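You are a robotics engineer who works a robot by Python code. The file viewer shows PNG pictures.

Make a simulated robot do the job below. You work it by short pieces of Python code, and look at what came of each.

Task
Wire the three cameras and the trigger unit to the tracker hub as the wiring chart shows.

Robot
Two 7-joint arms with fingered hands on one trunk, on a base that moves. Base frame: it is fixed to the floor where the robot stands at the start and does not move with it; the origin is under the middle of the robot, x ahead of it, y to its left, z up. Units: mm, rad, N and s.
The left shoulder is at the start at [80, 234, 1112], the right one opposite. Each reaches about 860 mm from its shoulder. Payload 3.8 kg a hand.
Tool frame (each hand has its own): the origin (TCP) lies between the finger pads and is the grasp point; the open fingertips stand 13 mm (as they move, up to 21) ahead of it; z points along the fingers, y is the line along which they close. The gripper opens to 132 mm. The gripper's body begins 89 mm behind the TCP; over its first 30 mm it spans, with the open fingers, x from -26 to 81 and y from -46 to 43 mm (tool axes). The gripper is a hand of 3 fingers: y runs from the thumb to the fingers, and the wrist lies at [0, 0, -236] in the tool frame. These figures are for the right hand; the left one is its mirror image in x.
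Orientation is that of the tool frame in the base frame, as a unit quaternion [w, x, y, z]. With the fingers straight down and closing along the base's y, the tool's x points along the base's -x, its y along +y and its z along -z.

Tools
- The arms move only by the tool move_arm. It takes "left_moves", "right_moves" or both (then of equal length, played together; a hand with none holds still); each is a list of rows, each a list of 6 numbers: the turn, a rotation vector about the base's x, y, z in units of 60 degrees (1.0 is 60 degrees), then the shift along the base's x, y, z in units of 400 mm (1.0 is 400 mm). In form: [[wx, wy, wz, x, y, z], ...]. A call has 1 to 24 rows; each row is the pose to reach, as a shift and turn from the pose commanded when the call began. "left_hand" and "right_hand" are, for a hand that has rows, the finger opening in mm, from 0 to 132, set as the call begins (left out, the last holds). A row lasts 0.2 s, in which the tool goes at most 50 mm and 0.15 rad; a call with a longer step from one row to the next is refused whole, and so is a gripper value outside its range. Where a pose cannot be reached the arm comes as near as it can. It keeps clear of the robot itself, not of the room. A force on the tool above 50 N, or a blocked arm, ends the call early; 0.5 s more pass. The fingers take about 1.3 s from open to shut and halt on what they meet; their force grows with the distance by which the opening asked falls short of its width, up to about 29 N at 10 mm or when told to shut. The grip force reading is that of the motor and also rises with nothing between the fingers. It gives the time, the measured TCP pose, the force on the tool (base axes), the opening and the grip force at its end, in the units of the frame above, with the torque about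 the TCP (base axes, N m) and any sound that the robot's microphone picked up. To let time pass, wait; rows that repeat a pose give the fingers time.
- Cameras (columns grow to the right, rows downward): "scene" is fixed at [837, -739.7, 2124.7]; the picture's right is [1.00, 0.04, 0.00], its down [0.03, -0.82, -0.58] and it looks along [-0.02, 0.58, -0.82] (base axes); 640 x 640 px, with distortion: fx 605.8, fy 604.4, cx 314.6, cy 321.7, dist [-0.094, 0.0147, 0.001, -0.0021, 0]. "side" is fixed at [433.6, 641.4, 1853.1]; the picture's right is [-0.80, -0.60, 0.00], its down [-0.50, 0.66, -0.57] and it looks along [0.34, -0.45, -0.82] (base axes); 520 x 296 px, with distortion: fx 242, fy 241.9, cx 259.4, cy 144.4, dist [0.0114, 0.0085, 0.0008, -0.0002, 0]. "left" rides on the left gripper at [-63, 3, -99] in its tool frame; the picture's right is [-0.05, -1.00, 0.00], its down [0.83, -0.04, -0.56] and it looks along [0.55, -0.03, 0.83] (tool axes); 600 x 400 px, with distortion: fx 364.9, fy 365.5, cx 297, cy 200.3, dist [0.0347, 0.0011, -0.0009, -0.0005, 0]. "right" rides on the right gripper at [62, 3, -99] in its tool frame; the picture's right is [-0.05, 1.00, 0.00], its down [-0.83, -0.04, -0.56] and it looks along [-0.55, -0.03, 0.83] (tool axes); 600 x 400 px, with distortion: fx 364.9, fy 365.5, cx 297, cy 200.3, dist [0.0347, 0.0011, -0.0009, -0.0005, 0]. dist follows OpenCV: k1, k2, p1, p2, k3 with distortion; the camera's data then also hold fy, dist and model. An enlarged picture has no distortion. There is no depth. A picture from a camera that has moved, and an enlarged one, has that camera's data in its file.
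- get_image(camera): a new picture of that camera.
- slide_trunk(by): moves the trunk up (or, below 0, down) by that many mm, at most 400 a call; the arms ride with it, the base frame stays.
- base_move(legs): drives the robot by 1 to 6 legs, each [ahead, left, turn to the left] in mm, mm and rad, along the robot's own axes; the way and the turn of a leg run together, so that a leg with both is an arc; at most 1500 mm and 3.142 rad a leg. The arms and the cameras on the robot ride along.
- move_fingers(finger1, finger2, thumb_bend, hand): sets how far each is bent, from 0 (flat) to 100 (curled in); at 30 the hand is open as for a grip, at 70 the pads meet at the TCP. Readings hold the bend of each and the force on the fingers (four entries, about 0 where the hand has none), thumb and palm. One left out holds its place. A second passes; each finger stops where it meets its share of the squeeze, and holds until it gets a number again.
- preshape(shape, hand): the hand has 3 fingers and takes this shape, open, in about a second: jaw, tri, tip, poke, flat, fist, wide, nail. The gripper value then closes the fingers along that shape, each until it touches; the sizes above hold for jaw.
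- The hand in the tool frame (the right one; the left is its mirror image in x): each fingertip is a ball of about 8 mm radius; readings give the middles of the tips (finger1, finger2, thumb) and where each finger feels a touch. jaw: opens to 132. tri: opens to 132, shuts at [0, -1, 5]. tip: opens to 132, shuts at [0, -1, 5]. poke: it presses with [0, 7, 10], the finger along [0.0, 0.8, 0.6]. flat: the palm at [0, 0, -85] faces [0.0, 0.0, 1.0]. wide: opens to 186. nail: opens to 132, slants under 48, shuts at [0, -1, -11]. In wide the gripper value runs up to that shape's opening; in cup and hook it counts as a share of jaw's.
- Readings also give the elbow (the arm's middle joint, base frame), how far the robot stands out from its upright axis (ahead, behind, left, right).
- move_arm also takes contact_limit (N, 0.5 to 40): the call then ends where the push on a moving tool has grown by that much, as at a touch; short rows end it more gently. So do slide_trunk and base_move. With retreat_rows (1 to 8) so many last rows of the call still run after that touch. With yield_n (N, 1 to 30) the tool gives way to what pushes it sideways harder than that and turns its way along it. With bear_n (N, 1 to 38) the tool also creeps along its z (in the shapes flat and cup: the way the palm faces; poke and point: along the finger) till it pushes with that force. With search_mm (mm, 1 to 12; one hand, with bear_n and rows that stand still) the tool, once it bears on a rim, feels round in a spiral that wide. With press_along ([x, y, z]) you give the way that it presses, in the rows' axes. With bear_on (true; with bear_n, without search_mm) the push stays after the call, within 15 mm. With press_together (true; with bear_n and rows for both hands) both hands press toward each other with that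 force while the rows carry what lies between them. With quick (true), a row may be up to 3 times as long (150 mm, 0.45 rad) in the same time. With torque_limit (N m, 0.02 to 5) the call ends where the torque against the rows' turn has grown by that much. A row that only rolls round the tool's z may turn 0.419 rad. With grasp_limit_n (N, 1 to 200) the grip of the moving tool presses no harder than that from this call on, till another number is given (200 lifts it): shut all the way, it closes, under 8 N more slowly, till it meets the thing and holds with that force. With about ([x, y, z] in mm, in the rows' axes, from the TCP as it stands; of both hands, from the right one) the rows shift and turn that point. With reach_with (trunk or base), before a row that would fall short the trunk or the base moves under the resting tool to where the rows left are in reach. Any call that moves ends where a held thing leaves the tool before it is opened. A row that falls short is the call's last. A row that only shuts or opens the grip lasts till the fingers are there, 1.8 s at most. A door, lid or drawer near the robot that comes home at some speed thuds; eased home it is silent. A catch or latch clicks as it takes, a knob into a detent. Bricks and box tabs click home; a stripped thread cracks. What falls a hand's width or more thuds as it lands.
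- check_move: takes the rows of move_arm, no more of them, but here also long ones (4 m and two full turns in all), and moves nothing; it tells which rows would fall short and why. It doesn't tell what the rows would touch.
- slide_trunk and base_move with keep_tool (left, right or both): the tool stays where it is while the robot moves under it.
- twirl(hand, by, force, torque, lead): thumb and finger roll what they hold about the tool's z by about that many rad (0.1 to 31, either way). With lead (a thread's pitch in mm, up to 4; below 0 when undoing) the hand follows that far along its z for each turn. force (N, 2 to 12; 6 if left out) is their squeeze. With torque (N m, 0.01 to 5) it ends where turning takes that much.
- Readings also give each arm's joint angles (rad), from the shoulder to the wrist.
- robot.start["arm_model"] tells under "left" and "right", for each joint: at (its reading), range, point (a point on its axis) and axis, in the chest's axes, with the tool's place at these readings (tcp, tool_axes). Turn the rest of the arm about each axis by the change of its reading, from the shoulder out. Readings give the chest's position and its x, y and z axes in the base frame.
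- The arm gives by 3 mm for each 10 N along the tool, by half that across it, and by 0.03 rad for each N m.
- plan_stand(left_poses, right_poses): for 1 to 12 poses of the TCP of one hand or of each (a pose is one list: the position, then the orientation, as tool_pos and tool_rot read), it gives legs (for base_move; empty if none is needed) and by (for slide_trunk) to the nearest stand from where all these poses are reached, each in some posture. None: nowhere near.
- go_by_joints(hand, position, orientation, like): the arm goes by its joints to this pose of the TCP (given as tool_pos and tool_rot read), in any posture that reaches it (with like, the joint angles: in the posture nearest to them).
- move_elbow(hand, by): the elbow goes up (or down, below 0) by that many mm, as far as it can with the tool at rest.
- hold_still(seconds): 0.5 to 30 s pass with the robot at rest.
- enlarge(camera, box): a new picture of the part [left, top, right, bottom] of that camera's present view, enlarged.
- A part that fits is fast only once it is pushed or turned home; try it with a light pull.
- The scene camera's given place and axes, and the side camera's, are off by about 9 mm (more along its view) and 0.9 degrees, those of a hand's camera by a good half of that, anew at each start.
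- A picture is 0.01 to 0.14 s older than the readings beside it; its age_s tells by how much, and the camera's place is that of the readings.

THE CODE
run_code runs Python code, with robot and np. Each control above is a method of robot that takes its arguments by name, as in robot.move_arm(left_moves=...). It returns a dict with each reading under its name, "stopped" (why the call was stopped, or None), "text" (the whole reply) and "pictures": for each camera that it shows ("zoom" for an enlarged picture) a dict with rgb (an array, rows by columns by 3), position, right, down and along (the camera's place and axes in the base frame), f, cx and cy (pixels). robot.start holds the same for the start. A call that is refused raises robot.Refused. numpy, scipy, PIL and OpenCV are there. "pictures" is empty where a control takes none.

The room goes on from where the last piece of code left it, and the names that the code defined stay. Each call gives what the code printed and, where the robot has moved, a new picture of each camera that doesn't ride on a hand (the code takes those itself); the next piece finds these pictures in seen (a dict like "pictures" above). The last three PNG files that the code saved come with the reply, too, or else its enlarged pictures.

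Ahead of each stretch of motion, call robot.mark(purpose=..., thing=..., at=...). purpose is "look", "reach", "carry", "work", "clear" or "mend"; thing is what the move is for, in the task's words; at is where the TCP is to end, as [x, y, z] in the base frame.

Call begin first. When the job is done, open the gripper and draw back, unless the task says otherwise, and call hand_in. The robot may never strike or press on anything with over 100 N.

Request:
begin()

```text
The code runs in /workdir/runs/start0.
time: 0.0
left_tool_pos: [385.6, 210.2, 1117.1]
left_tool_rot: [0.0, 0.0, 1.0, 0.0]
left_ft_force: [0.2, 0.1, -0.3]
left_moment: [0.0, 0.03, -0.04]
left_grip_width: 131.9
left_finger_force: 0.0
left_shape: jaw
left_bend: [30.0, 30.0, 30.0]
left_finger forces: [0.1, 0.0, 0.1, 0.0, 0.1, 0.1]
left_fingertips: [[-11.8, 74.3, 5.8], [11.9, 74.3, 5.5], [-0.4, -74.8, 4.1]]
left_joint angles: [2.063, 1.332, -0.84, 1.977, -1.028, 2.011, -0.269]
left_elbow: [290.7, 454.7, 1216.5]
right_tool_pos: [355.7, -110.1, 1142.4]
right_tool_rot: [0.0, 0.0, 1.0, 0.0]
right_ft_force: [0.3, -0.1, -0.3]
right_moment: [-0.02, 0.0, -0.02]
right_grip_width: 131.5
right_finger_force: 0.1
right_shape: jaw
right_bend: [30.0, 30.0, 30.0]
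right_finger forces: [0.1, 0.0, 0.0, 0.0, 0.1, 0.0]
right_fingertips: [[11.9, 73.5, 5.4], [-12.3, 73.9, 5.0], [0.1, -75.0, 4.4]]
right_joint angles: [2.505, 1.157, -1.25, 1.941, 2.269, -1.789, -0.122]
right_elbow: [296.9, -390.2, 1296.4]
trunk travel left (down, up): [-400.0, 82.0]
robot x, y, heading: [2.3, -1.3, 0.007]
stands out: [473.0, 280.0, 528.0, 454.0]
chest position: [33.2, -1.0, 1101.3]
chest axes: [[0.9148, 0.0, -0.4039], [0.0, 1.0, 0.0], [0.4039, 0.0, 0.9148]]
at 0 s; pictures: scene, side
```

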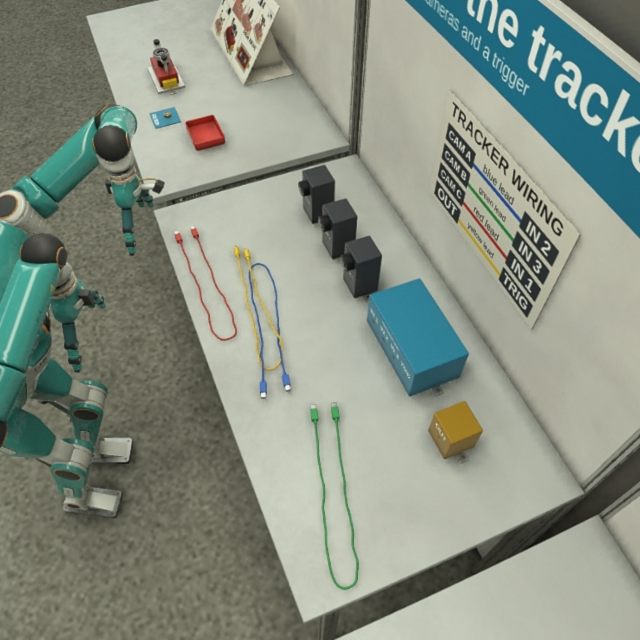

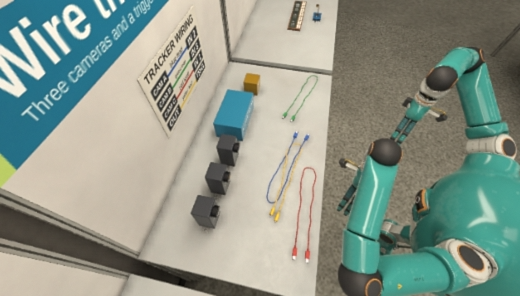

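```python
from PIL import Image
import os
print(robot.start.keys())
print(robot.start['arm_model'])
def sv(p,name,scale=1):
    im=Image.fromarray(np.asarray(p['rgb']).astype(np.uint8))
    if scale!=1: im=im.resize((int(im.width*scale),int(im.height*scale)),Image.LANCZOS)
    im.save(name)
def zoom(cam,box,name=None):
    r=robot.enlarge(camera=cam,box=box)
    p=r['pictures']['zoom']
    if name: sv(p,name)
    return p
z1=zoom('scene',[420,80,600,340],'a.png')
z2=zoom('scene',[280,150,500,480],'b.png')
z3=zoom('scene',[160,210,360,440],'c.png')
for k,v in z1.items():
    print(k, v if k!='rgb' else v.shape)
```

```text
dict_keys(['stopped', 'text', 'time', 'left_tool_pos', 'left_tool_rot', 'left_ft_force', 'left_moment', 'left_grip_width', 'left_finger_force', 'left_shape', 'left_bend', 'left_finger forces', 'left_fingertips', 'left_joint angles', 'left_elbow', 'right_tool_pos', 'right_tool_rot', 'right_ft_force', 'right_moment', 'right_grip_width', 'right_finger_force', 'right_shape', 'right_bend', 'right_finger forces', 'right_fingertips', 'right_joint angles', 'right_elbow', 'trunk travel left (down, up)', 'robot x, y, heading', 'stands out', 'chest position', 'chest axes', 'pictures', 'arm_model'])
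{'left': {'at': [2.06385, 1.33204, -0.83915, 1.97711, -1.0273, 2.00992, -0.26808], 'range': [[-1.15192, 2.96706], [-0.40143, 2.56563], [-2.56563, 2.56563], [0.03491, 2.51327], [-2.86234, 2.86234], [-2.00713, 2.00713], [-3.00197, 3.00197]], 'point': [[20.0, 173.9, 0.0], [38.0, 234.0, 28.7], [81.7, 306.4, 75.7], [191.0, 456.7, 207.1], [210.7, 386.6, 275.2], [220.4, 210.0, 373.6], [242.6, 210.0, 323.3]], 'axis': [[0.0, -0.9553, -0.2955], [-0.4733, -0.2603, 0.8416], [-0.452, -0.7482, -0.4857], [0.8573, -0.214, -0.4683], [-0.0477, 0.8726, -0.4861], [0.8821, 0.2652, 0.3893], [-0.4039, 0.0003, 0.9148]], 'slides': [False, False, False, False, False, False, False], 'tcp': [315.8, 209.9, 157.4], 'tool_axes': [[-0.9148, -0.0003, -0.4039], [-0.0002, 1.0, -0.0004], [0.4039, -0.0003, -0.9148]]}, 'right': {'at': [2.50367, 1.15768, -1.25053, 1.94081, 2.2691, -1.78966, -0.1227], 'range': [[-1.15192, 2.96706], [-0.40143, 2.56563], [-2.56563, 2.56563], [0.03491, 2.51327], [-2.86234, 2.86234], [-2.00713, 2.00713], [-3.00197, 3.00197]], 'point': [[20.0, -173.9, 0.0], [32.2, -232.0, 35.1], [69.8, -286.9, 105.3], [162.9, -390.7, 285.2], [177.6, -305.3, 334.6], [182.0, -109.3, 384.6], [204.2, -109.3, 334.3]], 'axis': [[0.0, -0.9553, 0.2955], [0.8034, -0.176, -0.5689], [0.3896, -0.5672, 0.7256], [-0.9043, -0.0863, 0.418], [0.0218, 0.9687, 0.2471], [0.9079, -0.1226, 0.4008], [0.4038, 0.0001, -0.9148]], 'slides': [False, False, False, False, False, False, False], 'tcp': [277.4, -109.2, 168.4], 'tool_axes': [[-0.9148, 0.0002, -0.4038], [0.0001, 1.0, 0.0002], [0.4038, 0.0001, -0.9148]]}}
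position [ 837.  -739.7 2124.7]
right [0.9991 0.0426 0.    ]
down [ 0.0348 -0.8156 -0.5776]
along [-0.0246  0.5771 -0.8163]
f 1429.9
cx -156.3
cy 595.9
age_s 0.092
rgb (640, 640, 3)
at 0 s; pictures: a.png, b.png, c.png
```

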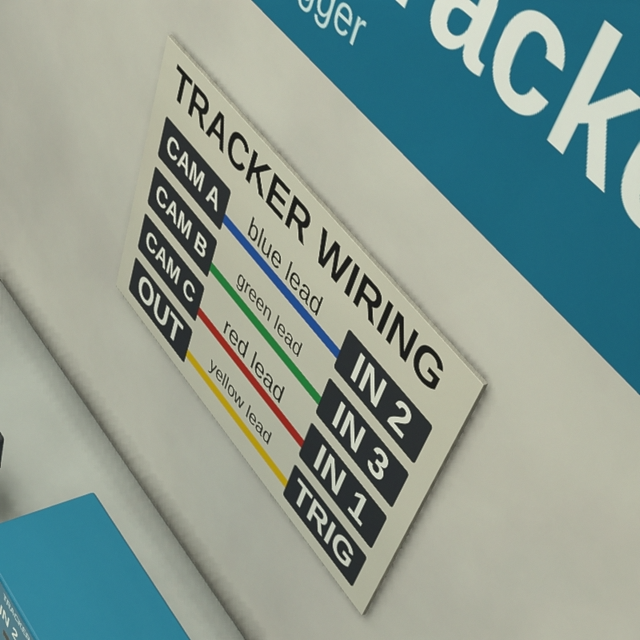

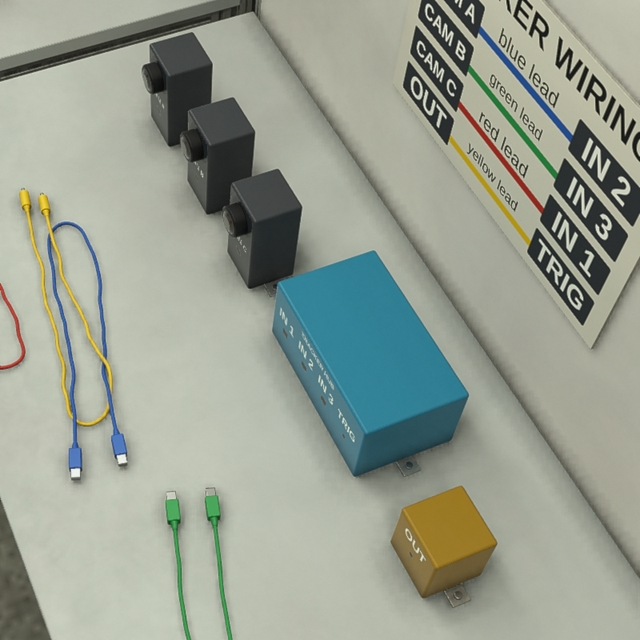

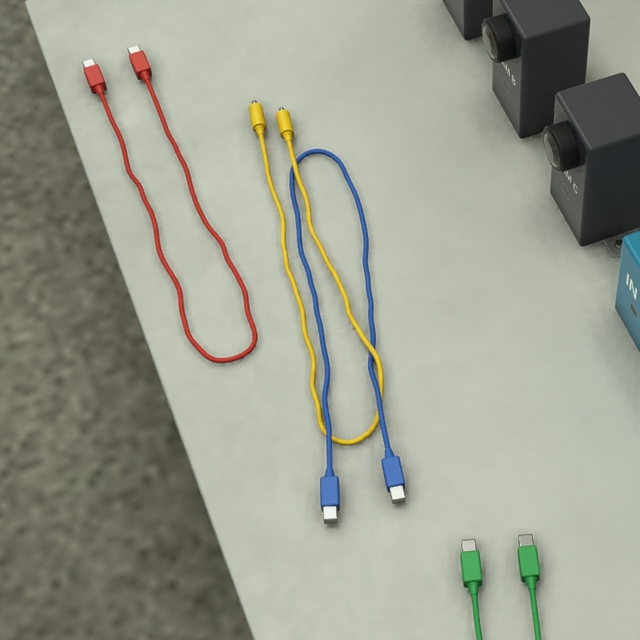

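```python
z1=zoom('scene',[290,155,395,300],'a.png')
z2=zoom('scene',[355,290,475,465],'b.png')
pl=robot.get_image(camera='left')['pictures']['left']
pr=robot.get_image(camera='right')['pictures']['right']
Image.fromarray(np.vstack([pl['rgb'],pr['rgb']]).astype(np.uint8)).save('c.png')
for k,v in pl.items():
    print(k, v if k!='rgb' else v.shape)
for c in robot.start['pictures']:
    print(c,{k:v for k,v in robot.start['pictures'][c].items() if k!='rgb'})
```

```text
position [ 448.8  211.4 1216.7]
right [ 0.0528 -0.9986 -0.001 ]
down [-0.8306 -0.0445  0.5551]
along [-0.5545 -0.0285 -0.8317]
f 364.9
cx 297.0
cy 200.3
fy 365.5
dist [ 0.0347  0.0011 -0.0009 -0.0005  0.    ]
model radial
age_s 0.03
rgb (400, 600, 3)
scene {'position': array([ 837. , -739.7, 2124.7]), 'right': array([0.9991, 0.0426, 0.    ]), 'down': array([ 0.0348, -0.8156, -0.5776]), 'along': array([-0.0246,  0.5771, -0.8163]), 'f': 605.8, 'cx': 314.6, 'cy': 321.7, 'fy': 604.4, 'dist': array([-0.094 ,  0.0147,  0.001 , -0.0021,  0.    ]), 'model': 'radial', 'age_s': 0.092}
right {'position': array([ 291.8, -105. , 1243. ]), 'right': array([ 0.0527,  0.9986, -0.0013]), 'down': array([ 0.8301, -0.0431,  0.5559]), 'along': array([ 0.5551, -0.0303, -0.8313]), 'f': 364.9, 'cx': 297.0, 'cy': 200.3, 'fy': 365.5, 'dist': array([ 0.0347,  0.0011, -0.0009, -0.0005,  0.    ]), 'model': 'radial', 'age_s': 0.042}
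left {'position': array([ 448.8,  211.4, 1216.7]), 'right': array([ 0.0528, -0.9986, -0.001 ]), 'down': array([-0.8306, -0.0445,  0.5551]), 'along': array([-0.5545, -0.0285, -0.8317]), 'f': 364.9, 'cx': 297.0, 'cy': 200.3, 'fy': 365.5, 'dist': array([ 0.0347,  0.0011, -0.0009, -0.0005,  0.    ]), 'model': 'radial', 'age_s': 0.03}
side {'position': array([ 433.6,  641.4, 1853.1]), 'right': array([-0.7984, -0.6021,  0.    ]), 'down': array([-0.4962,  0.6579, -0.5666]), 'along': array([ 0.3411, -0.4524, -0.824 ]), 'f': 242.0, 'cx': 259.4, 'cy': 144.4, 'fy': 241.9, 'dist': array([ 0.0114,  0.0085,  0.0008, -0.0002,  0.    ]), 'model': 'radial', 'age_s': 0.067}
at 0 s; pictures: a.png, b.png, c.png
```

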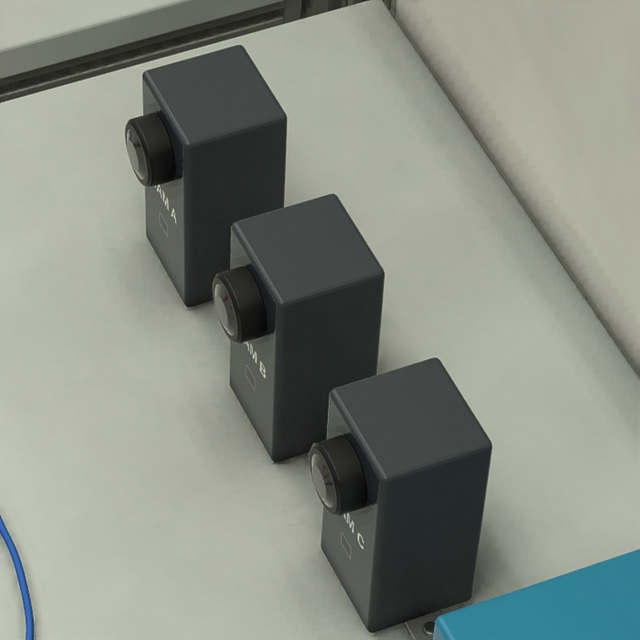

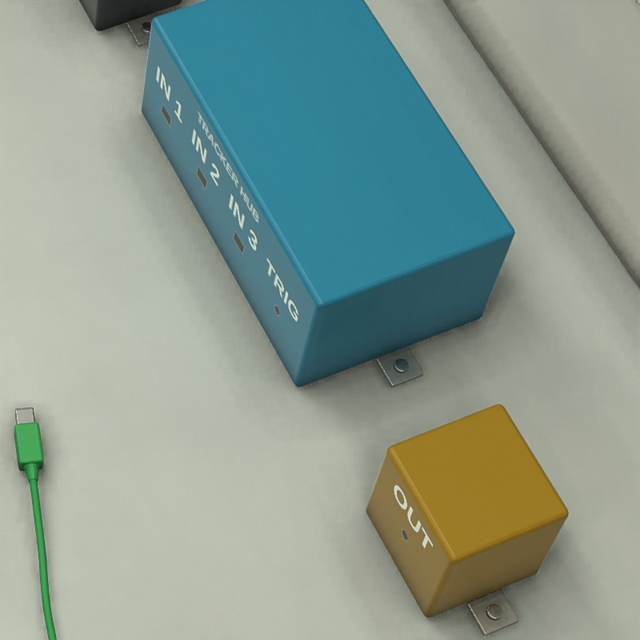

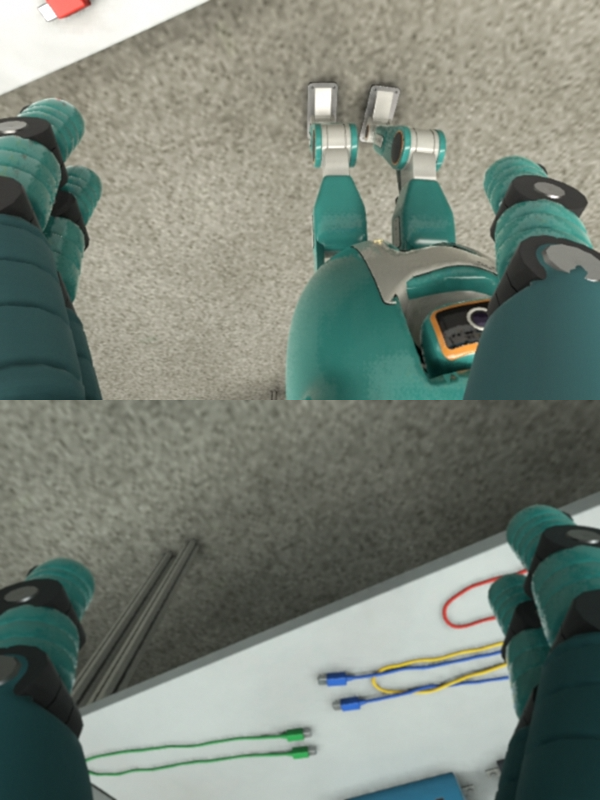

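```python
import cv2, pickle
def undist(p,uv):
    uv=np.atleast_2d(np.array(uv,float))
    fx=p['f']; fy=p.get('fy',fx)
    K=np.array([[fx,0,p['cx']],[0,fy,p['cy']],[0,0,1]])
    d=np.array(p.get('dist',np.zeros(5)),float)
    return cv2.undistortPointsIter(uv.reshape(-1,1,2),K,d,None,None,(3,50,1e-9)).reshape(-1,2)
def Rc(p): return np.array([p['right'],p['down'],p['along']],float).T
def ray(p,uv):
    n=undist(p,uv)[0]
    d=Rc(p)@np.array([n[0],n[1],1.]); return np.array(p['position'],float), d/np.linalg.norm(d)
def onz(p,uv,z):
    o,d=ray(p,uv); return o+d*(z-o[2])/d[2]
def proj(p,X):
    X=np.atleast_2d(np.array(X,float))
    Xc=(X-np.array(p['position']))@Rc(p)
    fx=p['f']; fy=p.get('fy',fx)
    K=np.array([[fx,0,p['cx']],[0,fy,p['cy']],[0,0,1]])
    d=np.array(p.get('dist',np.zeros(5)),float)
    return cv2.projectPoints(Xc,np.zeros(3),np.zeros(3),K,d)[0].reshape(-1,2)
def tri(obs):
    A=np.zeros((3,3));b=np.zeros(3);rs=[]
    for p,uv in obs:
        o,d=ray(p,uv); M=np.eye(3)-np.outer(d,d); A+=M;b+=M@o; rs.append((o,M))
    X=np.linalg.solve(A,b)
    return X,[round(float(np.linalg.norm(M@(X-o))),1) for o,M in rs]
np.set_printoptions(precision=2,suppress=True,linewidth=150)
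S0=dict(robot.start['pictures'])
sa=zoom('side',[185,60,285,160],'a.png')
sb=zoom('side',[180,125,300,245],'b.png')
sc=zoom('side',[240,65,340,270],'c.png')
```

```text
at 0 s; pictures: a.png, b.png, c.png
```

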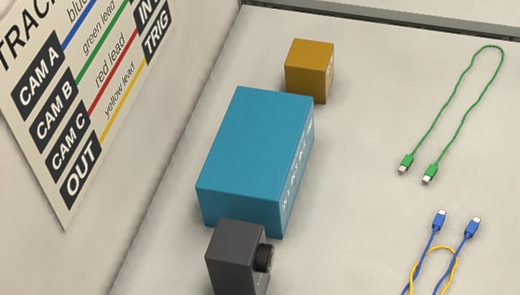

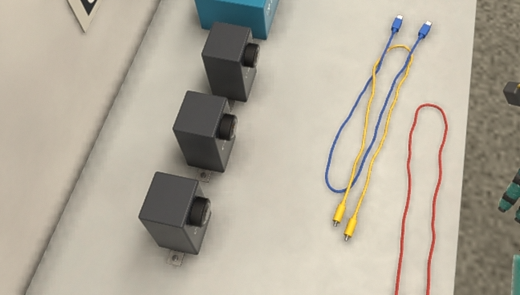

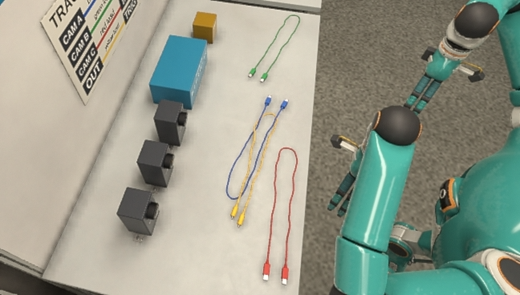

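```python
print('hub FR',tri([(z2,(320,305)),(sa,(313,95))]))
print('hub BR',tri([(z2,(514,233)),(sa,(238,87))]))
print('hub FL',tri([(z2,(154,17)),(sa,(279,202))]))
print('trig top FR',tri([(z2,(452,562)),(sa,(333,42))]))
print('trig top FL',tri([(z2,(388,450)),(sa,(326,70))]))
print('blue1',tri([(z3,(330,493)),(sa,(472,228)),(pr,(336,279))]))
print('blue2',tri([(z3,(393,470)),(sa,(439,221)),(pr,(349,304))]))
print('green1',tri([(z3,(471,567)),(sa,(430,172)),(pr,(293,335))]))
print('green2',tri([(z3,(528,562)),(sa,(406,162)),(pr,(300,352))]))
for a,b,c in [((330,493),(472,228),(336,279)),((471,567),(430,172),(293,335))]:
    print(tri([(z3,a),(sa,b)]),tri([(z3,a),(pr,c)]),tri([(sa,b),(pr,c)]))
print('yel1',tri([(z3,(258,116)),(sb,(350,228))]))
print('yel2',tri([(z3,(285,123)),(sb,(339,213))]))
print('red1',tri([(z3,(95,78)),(sc,(285,274))]))
print('red2',tri([(z3,(140,66)),(sc,(266,270))]))
print('camA top FR', tri([(z1,(186,146)),(sb,(195,187))]))
print('camA top FL', tri([(z1,(143,74)),(sb,(182,227))]))
print('camC top FR', tri([(z1,(383,482)),(sb,(251,27))]))
rz=zoom('right',[270,250,390,370],'a.png')
lz=zoom('left',[20,0,120,66],'b.png')
```

```text
hub FR (array([1020.46,  -70.61,  988.79]), [8.3, 8.3])
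hub BR (array([1142.67,  -12.19,  983.46]), [9.2, 9.2])
hub FL (array([921.74, 145.07, 985.85]), [10.3, 10.3])
trig top FR (array([1090.55, -222.83,  967.75]), [7.2, 7.2])
trig top FL (array([1057.55, -154.46,  966.57]), [9.4, 9.4])
blue1 (array([678.47, -65.05, 880.13]), [13.5, 6.3, 8.7])
blue2 (array([730.54, -43.71, 881.68]), [14.9, 6.2, 10.2])
green1 (array([ 801.72, -130.39,  878.94]), [14.1, 4.7, 10.4])
green2 (array([ 848.72, -123.05,  878.56]), [13.5, 5.1, 9.6])
(array([680.19, -61.31, 888.61]), [8.7, 8.7]) (array([683.8 , -61.17, 873.09]), [10.2, 10.2]) (array([673.82, -71.13, 876.5 ]), [1.2, 1.2])
(array([ 802.57, -124.59,  887.06]), [8.0, 8.0]) (array([ 805.77, -128.72,  875.92]), [12.0, 12.0]) (array([ 800.46, -138.62,  871.59]), [0.2, 0.2])
yel1 (array([571.44, 356.86, 890.73]), [7.9, 7.9])
yel2 (array([599.58, 347.65, 891.93]), [7.6, 7.6])
red1 (array([402.12, 401.92, 890.93]), [7.1, 7.1])
red2 (array([444.96, 422.22, 888.61]), [6.3, 6.3])
camA top FR (array([ 771.19,  481.01, 1014.88]), [7.8, 7.8])
camA top FL (array([ 742.15,  536.52, 1022.63]), [7.6, 7.6])
camC top FR (array([ 891.37,  210.2 , 1021.11]), [8.2, 8.2])
at 0 s; pictures: a.png, b.png
```

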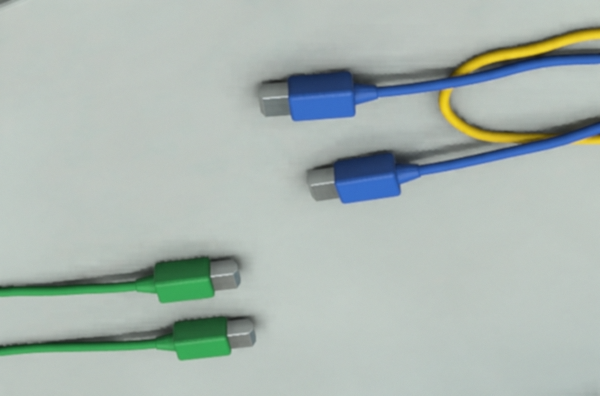

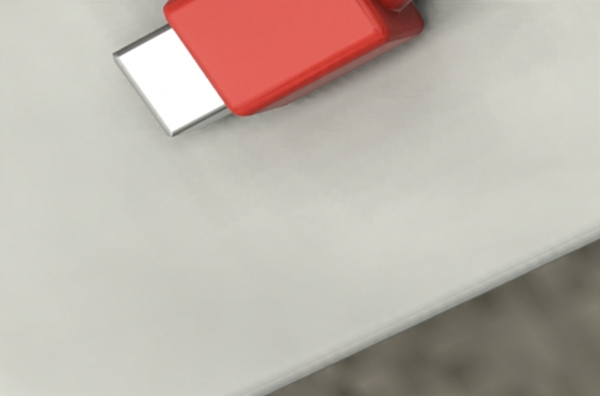

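```python
a=zoom('right',[315,265,365,315])
b=zoom('right',[280,320,330,365])
Image.fromarray(np.vstack([a['rgb'],b['rgb']]).astype(np.uint8)).save('a.png')
a=zoom('scene',[250,365,300,410])
b=zoom('scene',[300,390,350,435])
Image.fromarray(np.hstack([a['rgb'],b['rgb']]).astype(np.uint8)).save('b.png')
a=zoom('scene',[165,215,215,255])
b=zoom('scene',[222,235,262,275])
Image.fromarray(np.hstack([a['rgb'],b['rgb']]).astype(np.uint8)).save('c.png')
```

```text
at 0 s; pictures: a.png, b.png, c.png
```

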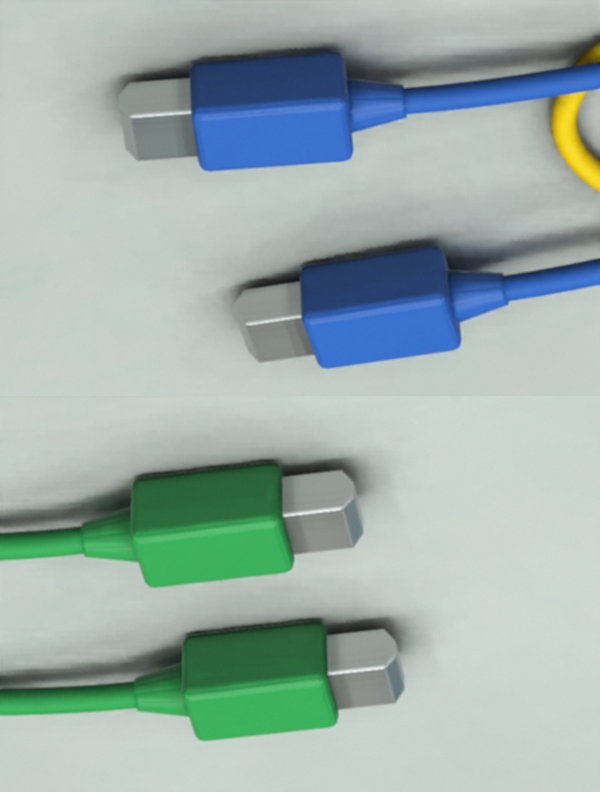

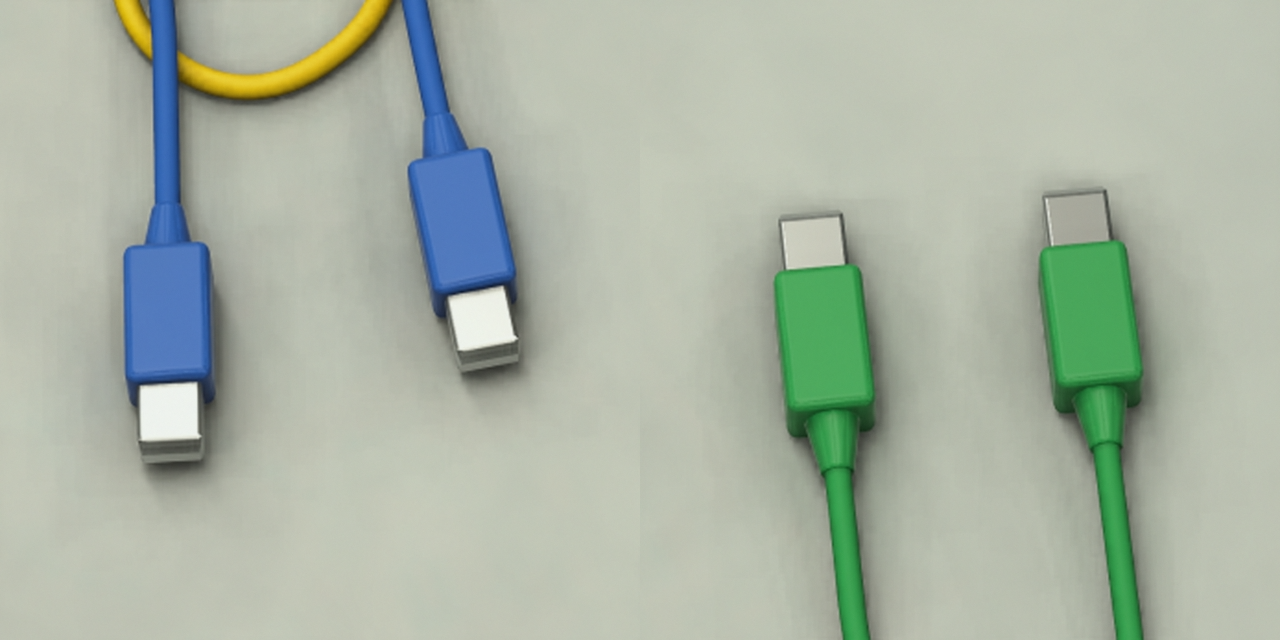

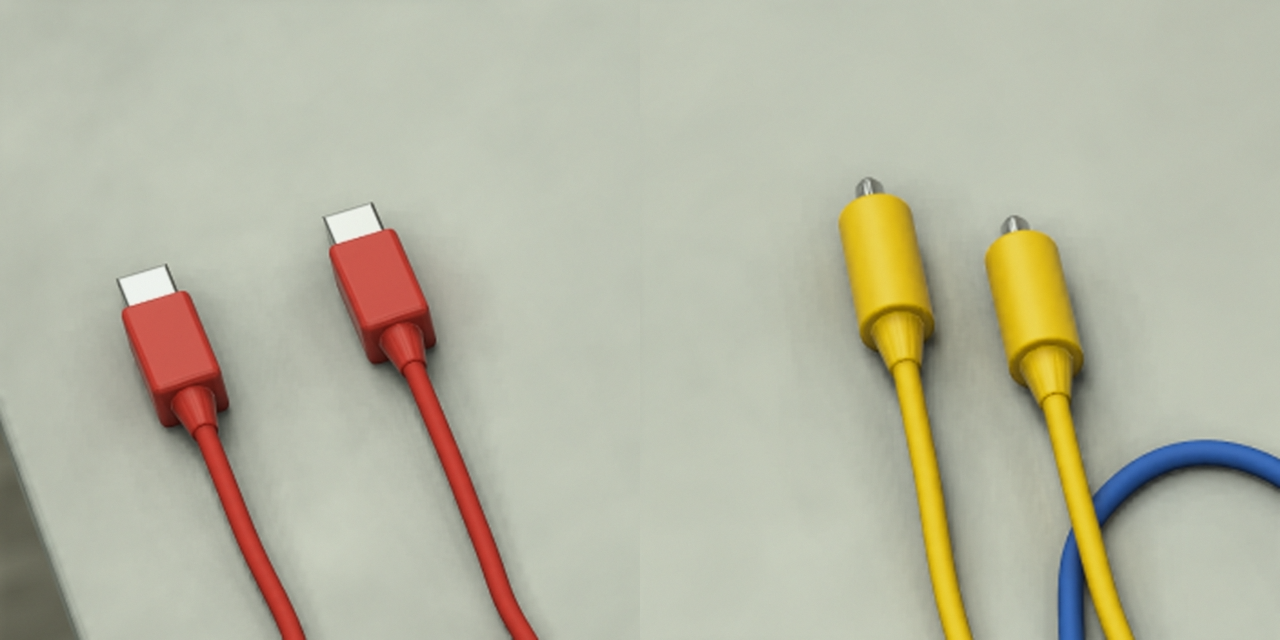

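```python
a=zoom('scene',[362,300,422,385],'a.png')
b=zoom('scene',[335,245,375,300],'b.png')
c=zoom('left',[25,0,85,40],'c.png')
```

```text
at 0 s; pictures: a.png, b.png, c.png
```

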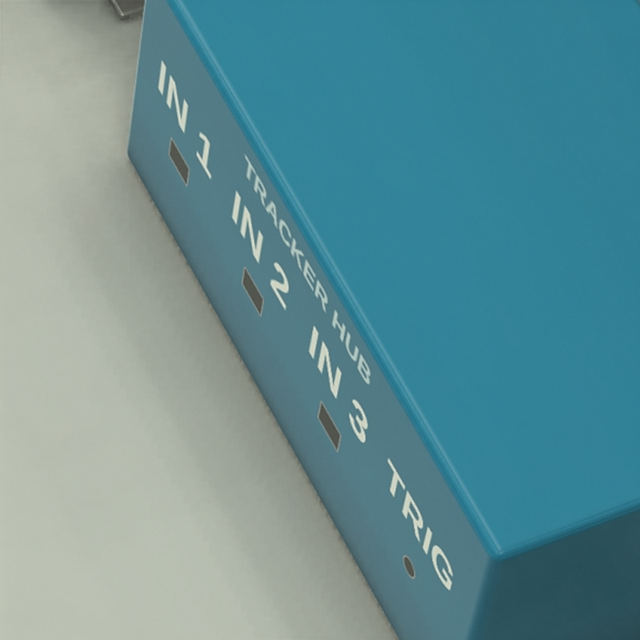

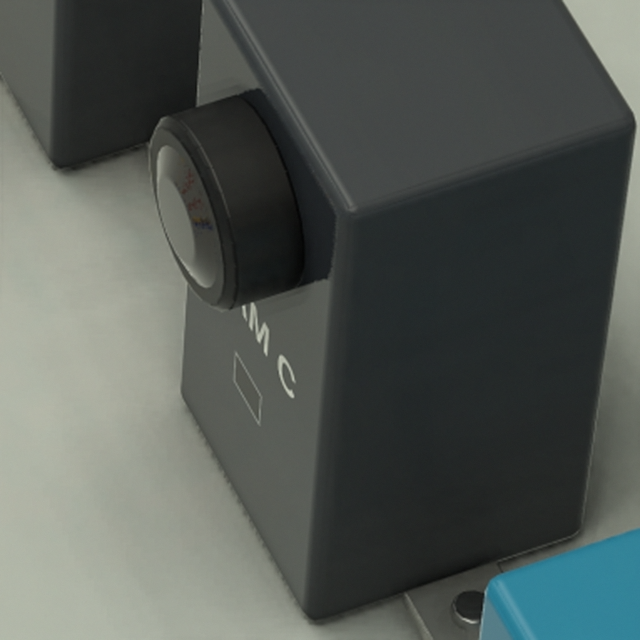

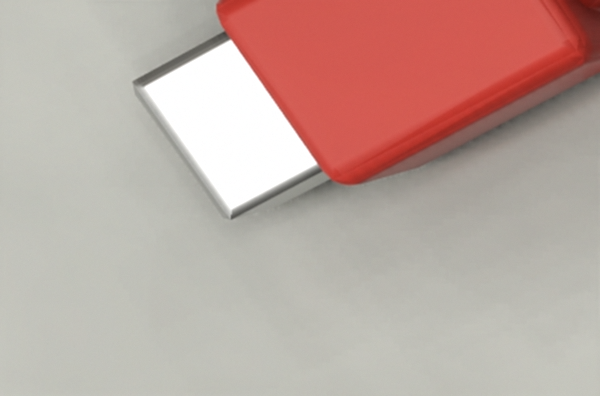

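```python
hz=a; cz=b
ZT=876.
sc0=S0['scene']
e1=onz(sc0,(156,210),ZT); e2=onz(sc0,(303,622),ZT); print('edge',e1,e2,np.degrees(np.arctan2(e2[0]-e1[0],e1[1]-e2[1])))
hb_l=onz(z2,(142,108),ZT); hb_r=onz(z2,(298,386),ZT); hb_b=onz(z2,(483,318),ZT)
print(hb_l,hb_r,hb_b)
ang=np.arctan2(hb_r[0]-hb_l[0],hb_l[1]-hb_r[1]); print(np.degrees(ang))
n=np.array([np.cos(ang),np.sin(ang),0]); l=np.array([-n[1],n[0],0])
def T(p): p=np.array(p); return np.array([p@n,p@l,p[2]-ZT])
def onpl(p,uv,P0,N):
    o,d=ray(p,uv); return o+d*((P0-o)@N)/(d@N)
print('edge',T(e1),T(e2),'hub',T(hb_l),T(hb_r),T(hb_b))
for nm,uv in [('IN1',(179,164)),('IN2',(253,292)),('IN3',(329,427)),('TRIG',(409,567)),('topFR',(497,555))]:
    print(nm,T(onpl(hz,uv,hb_r,n)))
for uv in [(318,402),(339,435),(338,452),(319,419)]: print(T(onpl(hz,uv,hb_r,n)))
c_r=onz(cz,(311,620),ZT); c_l=onz(cz,(181,396),ZT); print('camC',T(c_r),T(c_l),T(onz(cz,(582,536),ZT)))
for uv in [(236,352),(262,396),(260,424),(234,381),(345,215)]: print(T(onpl(cz,uv,c_r,n)))
bC=(T(c_r)[1]+T(c_l)[1])/2
print('lens front centre',T(onpl(cz,(186,213),l*bC,l)))
for nm,uv in [('A',(189,307)),('Al',(146,235)),('B',(276,462)),('Bl',(230,385)),('C',(370,632)),('Cl',(321,548))]: print(nm,T(onz(z1,uv,ZT)))
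t_r=onz(z2,(427,616),ZT); t_l=onz(z2,(366,512),ZT); print('trig',T(t_r),T(t_l),T(onpl(z2,(405,535),t_r,n)))
for nm,u1,u2 in [('red1',(89,60),(100,92)),('red2',(134,47),(146,80)),('yel1',(254,101),(261,134)),('yel2',(281,108),(288,141)),('blue1',(331,522),(329,475)),('blue2',(398,502),(390,455)),('green1',(469,540),(474,588)),('green2',(526,536),(532,582))]:
    p1=T(onz(z3,u1,ZT+10));p2=T(onz(z3,u2,ZT+10)); d=p1-p2
    print(nm,p1,p2,np.linalg.norm(d),np.degrees(np.arctan2(d[1],d[0])))
print('green loop',T(onz(sc0,(345,587),ZT)),'red loop',T(onz(sc0,(225,340),ZT)),'blue loop',T(onz(sc0,(258,264),ZT)),'yel loop',T(onz(sc0,(271,369),ZT)))
print('wall',T(onz(sc0,(357,155),ZT)),T(onz(sc0,(582,492),ZT)))
print('legs', T(onz(sc0,(327,640),0)))
```

```text
edge [317.46 525.74 876.  ] [ 807.81 -557.32  876.  ] 24.35831627300465
[931.05 155.34 876.  ] [1029.86  -60.53  876.  ] [1153.79   -4.85  876.  ]
24.597228386902984
edge [507.49 345.9    0.  ] [ 502.53 -842.99    0.  ] hub [ 911.22 -246.29    0.  ] [ 911.22 -483.7     0.  ] [1047.08 -484.66    0.  ]
IN1 [ 911.22 -279.54   33.86]
IN2 [ 911.22 -334.81   34.94]
IN3 [ 911.22 -389.64   34.44]
TRIG [ 911.22 -444.81   34.84]
topFR [ 911.22 -483.14  102.77]
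[ 911.22 -381.28   36.91]
[ 911.22 -395.66   38.64]
[ 911.22 -396.94   30.42]
[ 911.22 -383.56   30.19]
camC [ 910.18 -172.31    0.  ] [ 909.23 -101.88    0.  ] [ 976.92 -173.61    0.  ]
[ 910.18 -126.19   42.49]
[ 910.18 -140.33   43.02]
[ 910.18 -140.38   33.25]
[ 910.18 -126.2    32.35]
[ 910.18 -171.6   137.78]
lens front centre [ 890.32 -137.1   110.09]
A [911.18 117.42   0.  ]
Al [909.57 190.18   0.  ]
B [911.2 -27.6   0. ]
Bl [909.54  43.45   0.  ]
C [ 910.43 -172.06    0.  ]
Cl [ 909.35 -101.83    0.  ]
trig [ 911.18 -652.29    0.  ] [ 909.66 -578.19    0.  ] [ 911.18 -612.82   35.48]
red1 [540.95 227.59  10.  ] [539.97 180.48  10.  ] 47.12120959805017 88.81333023404319
red2 [588.29 228.03  10.  ] [587.16 178.91  10.  ] 49.127002483198275 88.6775530569406
yel1 [679.29 110.64  10.  ] [672.25  66.38  10.  ] 44.82206050481469 80.96592566208413
yel2 [701.31  91.56  10.  ] [693.96  47.72  10.  ] 44.44800779653539 80.48482754905613
blue1 [ 593.55 -364.9    10.  ] [ 606.9 -321.8   10. ] 45.11738331920809 -107.208943130034
blue2 [ 652.06 -368.29   10.  ] [ 661.85 -322.97   10.  ] 46.36392004593353 -102.1899091343542
green1 [ 693.96 -423.9    10.  ] [ 681.32 -465.86   10.  ] 43.82394098560575 73.2263081297881
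green2 [ 739.2  -438.32   10.  ] [ 727.18 -478.74   10.  ] 42.173491682872886 73.43106929850373
green loop [ 602.   -814.27    0.  ] red loop [ 560.05 -170.47    0.  ] blue loop [716.75  33.27   0.  ] yel loop [ 637.33 -292.02    0.  ]
wall [1156.08  347.9     0.  ] [1151.05 -837.14    0.  ]
legs [ 588.1  -797.67 -876.  ]
at 0 s; pictures: none, as the robot has not moved
```

```python
from scipy.spatial.transform import Rotation as Rot
from scipy.optimize import least_squares
ang=np.radians(24.55)
n=np.array([np.cos(ang),np.sin(ang),0]); l=np.array([-n[1],n[0],0]); up=np.array([0,0,1.])
RT=np.array([n,l,up]).T
def W(a,b,h): return a*n+b*l+np.array([0,0,ZT+h])
def q2R(q): return Rot.from_quat([q[1],q[2],q[3],q[0]]).as_matrix()
def R2q(R):
    q=Rot.from_matrix(R).as_quat(); return [float(q[3]),float(q[0]),float(q[1]),float(q[2])]
def toolR(head_deg,pitch_deg,hand='right'):
    h=ang+np.radians(head_deg); p=np.radians(pitch_deg)
    f=np.array([np.cos(h),np.sin(h),0])
    z=f*np.sin(p)-up*np.cos(p); x=-f*np.cos(p)-up*np.sin(p)
    if hand=='left': x=-x
    return np.array([x,np.cross(z,x),z]).T
AM=robot.start['arm_model']
def fk(hand,q):
    m=AM[hand]; R=np.eye(3); t=np.zeros(3); pts=[]
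    for i in range(7):
        ax=np.array(m['axis'][i]); ax=ax/np.linalg.norm(ax); p=np.array(m['point'][i])
        pts.append(R@p+t)
        Ri=Rot.from_rotvec(ax*(q[i]-m['at'][i])).as_matrix()
        t=t+R@(p-Ri@p); R=R@Ri
    return R@np.array(m['tcp'])+t, R@np.array(m['tool_axes']).T, pts
CH_R=np.array(robot.start['chest axes']).T; CH_p=np.array(robot.start['chest position'])
p,R,pts=fk('right',robot.start['right_joint angles']); print(CH_R@p+CH_p, CH_R@R, CH_R@pts[3]+CH_p)
def ik(hand,P,R,stand,q0,dz=0):
    # stand: (a,b,heading rel table)
    Rb=Rot.from_rotvec([0,0,ang+np.radians(stand[2])]).as_matrix(); pb=stand[0]*n+stand[1]*l
    Rch=Rb@CH_R; pch=pb+Rb@np.array([31,0,1101+dz])
    Pl=Rch.T@(P-pch); Rl=Rch.T@R
    rg=np.array(AM[hand]['range']); mid=rg.mean(1); half=(rg[:,1]-rg[:,0])/2
    def res(q):
        p,Rr,_=fk(hand,q)
        return np.r_[(p-Pl)/10,Rot.from_matrix(Rr@Rl.T).as_rotvec()*30,0.15*((q-mid)/half)**3]
    s=least_squares(res,np.clip(q0,rg[:,0]+1e-3,rg[:,1]-1e-3),bounds=(rg[:,0],rg[:,1]),max_nfev=60)
    e=np.linalg.norm(s.fun[:6]); el=T(Rch@fk(hand,s.x)[2][3]+pch)
    return s.x,e,np.min(np.minimum(s.x-rg[:,0],rg[:,1]-s.x)),el
poses={'g2':(727,-465,8,73),'IN3':(890,-390,35,0),'g1':(682,-452,8,73),'CB':(890,8,35,0),'y2':(692,62,8,80),'TRIG':(890,-445,35,0),'b2':(652,-340,8,-102),'CA':(890,153,35,0),'b1':(596,-338,8,-107),'IN2':(890,-335,35,0),'y1':(670,82,8,81),'OUT':(890,-613,35,0),'r2':(583,195,8,89),'IN1':(890,-280,35,0),'r1':(536,195,8,89),'CC':(890,-137,35,0)}
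qr=np.array(robot.start['right_joint angles'])
for stand in [(250,-100,0),(250,50,0)]:
    print(stand)
    for k,(a_,b_,h_,hd) in poses.items():
        q,e,mg,el=ik('right',W(a_,b_,h_),toolR(hd,33),stand,qr)
        print(k,q,round(e,2),round(mg,2),el.round())
```

```text
[ 354.79 -109.72 1143.72] [[-1. -0.  0.]
 [-0.  1.  0.]
 [-0.  0. -1.]] [ 297.33 -391.46 1296.72]
(250, -100, 0)
g2 [ 0.58  1.41  0.    1.71  1.88 -1.41 -2.54] 0.0 0.46 [ 400. -648.  161.]
IN3 [ 1.66  1.36 -1.19  1.77  1.18 -1.13 -0.65] 0.0 0.74 [ 534. -584.  250.]
g1 [ 0.33  1.42  0.21  1.89  1.88 -1.37 -2.47] 0.0 0.53 [ 360. -657.  161.]
CB [ 2.07  0.32 -1.43  1.15  1.13 -1.33 -0.21] 0.0 0.68 [ 643. -266.  256.]
y2 [ 1.81  0.56 -1.23  1.78  1.34 -1.05 -1.34] 0.0 0.74 [ 648. -363.  196.]
TRIG [ 1.56  1.44 -1.11  1.72  1.25 -1.07 -0.8 ] 0.0 0.79 [ 508. -603.  249.]
b2 [ 2.24  1.02 -1.89  2.05  1.76 -1.66  1.59] 0.0 0.35 [ 602. -470.  341.]
CA [ 2.21 -0.3  -1.51  0.19  1.36 -1.16 -0.53] 2.37 0.11 [543. -93. 234.]
b1 [ 2.24  1.05 -1.88  2.22  1.82 -1.64  1.81] 0.0 0.3 [ 597. -478.  343.]
IN2 [ 1.75  1.25 -1.26  1.79  1.14 -1.18 -0.51] 0.0 0.72 [ 562. -557.  253.]
y1 [ 1.83  0.5  -1.25  1.79  1.31 -1.05 -1.28] 0.0 0.72 [ 649. -344.  198.]
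OUT [ 1.39  1.59 -1.01  1.38  1.59 -0.92 -1.38] 0.0 0.98 [ 463. -629.  254.]
r2 [ 1.97  0.17 -1.31  1.6   1.31 -1.02 -1.23] 0.0 0.57 [ 632. -228.  210.]
IN1 [ 1.83  1.13 -1.33  1.78  1.11 -1.22 -0.4 ] 0.0 0.74 [ 589. -524.  257.]
r1 [ 2.    0.14 -1.34  1.71  1.24 -1.02 -1.05] 0.0 0.54 [ 629. -217.  218.]
CC [ 1.99  0.76 -1.43  1.59  1.11 -1.3  -0.2 ] 0.0 0.71 [ 641. -409.  265.]
(250, 50, 0)
g2 [ 0.63  1.43  0.03  1.18  1.91 -1.65 -2.99] 0.0 0.01 [ 407. -498.  170.]
IN3 [ 1.46  1.56 -1.07  1.57  1.43 -0.96 -1.1 ] 0.0 0.95 [ 475. -473.  256.]
g1 [ 2.78  2.12 -2.57  1.58  2.2  -1.25 -3.  ] 2.94 0.0 [ 333. -504.  274.]
CB [ 1.98  0.77 -1.43  1.6   1.11 -1.3  -0.21] 0.0 0.71 [ 640. -263.  265.]
y2 [ 1.64  1.   -1.14  2.08  1.46 -1.03 -1.52] 0.0 0.43 [ 601. -356.  199.]
TRIG [ 1.38  1.58 -1.    1.43  1.54 -0.93 -1.31] 0.0 0.99 [ 465. -478.  252.]
b2 [ 2.08  1.47 -1.82  2.13  1.49 -1.73  1.27] 0.0 0.28 [ 513. -437.  317.]
CA [ 2.07  0.34 -1.43  1.17  1.13 -1.33 -0.21] 0.0 0.68 [ 644. -121.  257.]
b1 [ 2.06  1.56 -1.8   2.3   1.53 -1.76  1.44] 0.0 0.22 [ 489. -453.  316.]
IN2 [ 1.48  1.49 -1.04  1.67  1.31 -1.03 -0.92] 0.0 0.85 [ 492. -464.  248.]
y1 [ 1.67  0.95 -1.17  2.13  1.41 -1.03 -1.43] 0.0 0.39 [ 609. -341.  199.]
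OUT [ 1.38  1.38 -0.76  0.6   1.71 -1.12 -2.09] 0.0 0.56 [ 508. -454.  219.]
r2 [ 1.81  0.6  -1.27  2.11  1.27 -1.06 -1.18] 0.0 0.4 [ 647. -225.  200.]
IN1 [ 1.59  1.42 -1.13  1.74  1.23 -1.09 -0.76] 0.0 0.77 [ 515. -449.  249.]
r1 [ 1.84  0.56 -1.31  2.23  1.18 -1.09 -0.99] 0.0 0.28 [ 649. -210.  205.]
CC [ 1.82  1.14 -1.32  1.78  1.11 -1.22 -0.41] 0.0 0.73 [ 586. -378.  256.]
at 0 s; pictures: none, as the robot has not moved
```

```python
PICS={}
PICS['start']=dict(pr=pr,rz=rz,state=robot.start)
x0,y0,h0=robot.start['robot x, y, heading']
tgt=265*n-25*l
dth=ang-h0
D=Rot.from_rotvec([0,0,-(h0+dth/2)]).apply(tgt-np.array([x0,y0,0]))/np.sinc(dth/2/np.pi)
print(tgt,D,dth)
robot.mark(purpose='reach',thing='green lead',at=[float(v) for v in W(620,-135,266)])
r=robot.base_move(legs=[[float(D[0]),float(D[1]),float(dth)]])
print(r['text'])
last=r
print(T(np.r_[r['robot x, y, heading'][:2],ZT]))
p1=robot.get_image(camera='right')['pictures']['right']; sv(p1,'a.png',1.6)
```

```text
[251.43  87.36   0.  ] [264.35  33.     0.  ] 0.4214783313646079
time: 2.4
left_tool_pos: [508.2, 431.9, 1117.9]
left_tool_rot: [0.0, -0.208, 0.978, 0.0]
left_ft_force: [0.3, -0.6, -0.3]
left_moment: [0.01, -0.01, 0.02]
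left_grip_width: 131.9
left_finger_force: 0.1
left_shape: jaw
left_bend: [30.0, 30.0, 30.0]
left_finger forces: [0.0, 0.0, 0.1, 0.1, 0.0, 0.0]
left_fingertips: [[-11.8, 74.3, 5.8], [11.9, 74.3, 5.5], [-0.4, -74.8, 4.1]]
left_joint angles: [2.063, 1.332, -0.84, 1.977, -1.028, 2.011, -0.269]
left_elbow: [320.0, 619.0, 1211.5]
right_tool_pos: [610.6, 129.1, 1142.8]
right_tool_rot: [0.0, -0.208, 0.978, 0.0]
right_ft_force: [-0.9, -0.3, 0.0]
right_moment: [-0.01, 0.0, -0.01]
right_grip_width: 131.5
right_finger_force: 0.0
right_shape: jaw
right_bend: [30.0, 30.0, 30.0]
right_finger forces: [0.1, 0.0, 0.0, 0.1, 0.1, 0.0]
right_fingertips: [[11.9, 73.5, 5.4], [-12.3, 73.9, 5.0], [0.1, -75.0, 4.4]]
right_joint angles: [2.503, 1.157, -1.25, 1.941, 2.269, -1.789, -0.122]
right_elbow: [673.6, -150.9, 1295.3]
trunk travel left (down, up): [-400.0, 82.0]
robot x, y, heading: [240.9, 84.5, 0.418]
stands out: [473.0, 280.0, 528.0, 454.0]
chest position: [272.5, 98.0, 1101.1]
chest axes: [[0.8358, 0.3722, -0.4035], [-0.4068, 0.9135, 0.0], [0.3686, 0.1641, 0.915]]
[254.23 -23.23   0.  ]
at 2 s; pictures: scene, side, a.png
```

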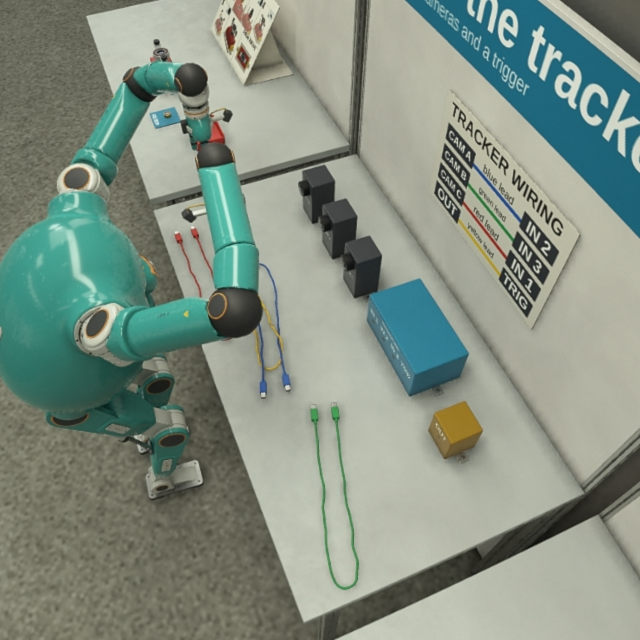

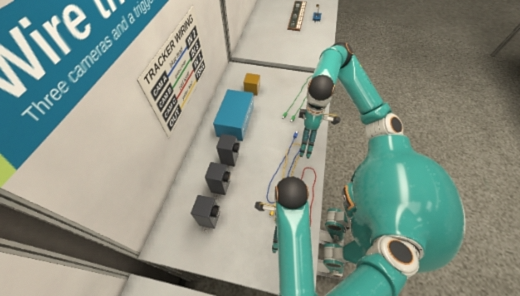

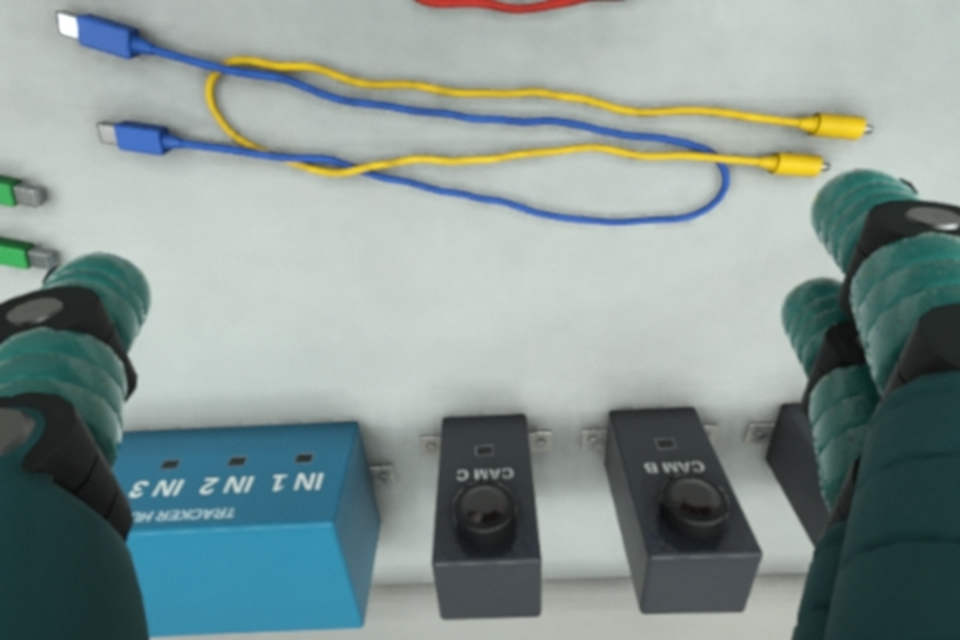

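```python
def mosaic(ps,name,cols=2):
    ims=[np.asarray(p['rgb'] if isinstance(p,dict) else p).astype(np.uint8) for p in ps]
    h=max(i.shape[0] for i in ims); w=max(i.shape[1] for i in ims)
    rows=(len(ims)+cols-1)//cols
    M=np.zeros((rows*h,cols*w,3),np.uint8)
    for k,i in enumerate(ims): M[(k//cols)*h:(k//cols)*h+i.shape[0],(k%cols)*w:(k%cols)*w+i.shape[1]]=i
    Image.fromarray(M).save(name)
def zc(cam,u,v,w=100):
    Wd,Hd={'right':(600,400),'left':(600,400),'scene':(640,640),'side':(520,296)}[cam]
    h=w*Hd/Wd
    x0=float(np.clip(u-w/2,0,Wd-w)); y0=float(np.clip(v-h/2,0,Hd-h))
    p=zoom(cam,[int(round(x0)),int(round(y0)),int(round(x0+w)),int(round(y0+h))]); p=dict(p); p['cam']=cam
    return p
V1=[zc('right',148,289,120),zc('right',300,285,90),zc('right',415,280,90),zc('right',70,52,150),zc('right',510,90,90),zc('right',45,140,90)]
mosaic(V1[:4],'a.png'); mosaic(V1[4:],'b.png')
for p in V1: print(p['f'],p['cx'],p['cy'],p['rgb'].shape)
PICS['V1']=V1
```

```text
1812.4 1032.3 -239.1 (396, 600, 3)
2422.3 280.0 -362.4 (396, 600, 3)
2415.8 -476.8 -327.1 (396, 600, 3)
1457.3 1166.2 776.7 (396, 600, 3)
2419.1 -1090.2 916.4 (396, 600, 3)
2428.8 1944.1 590.9 (396, 600, 3)
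at 2 s; pictures: a.png, b.png
```

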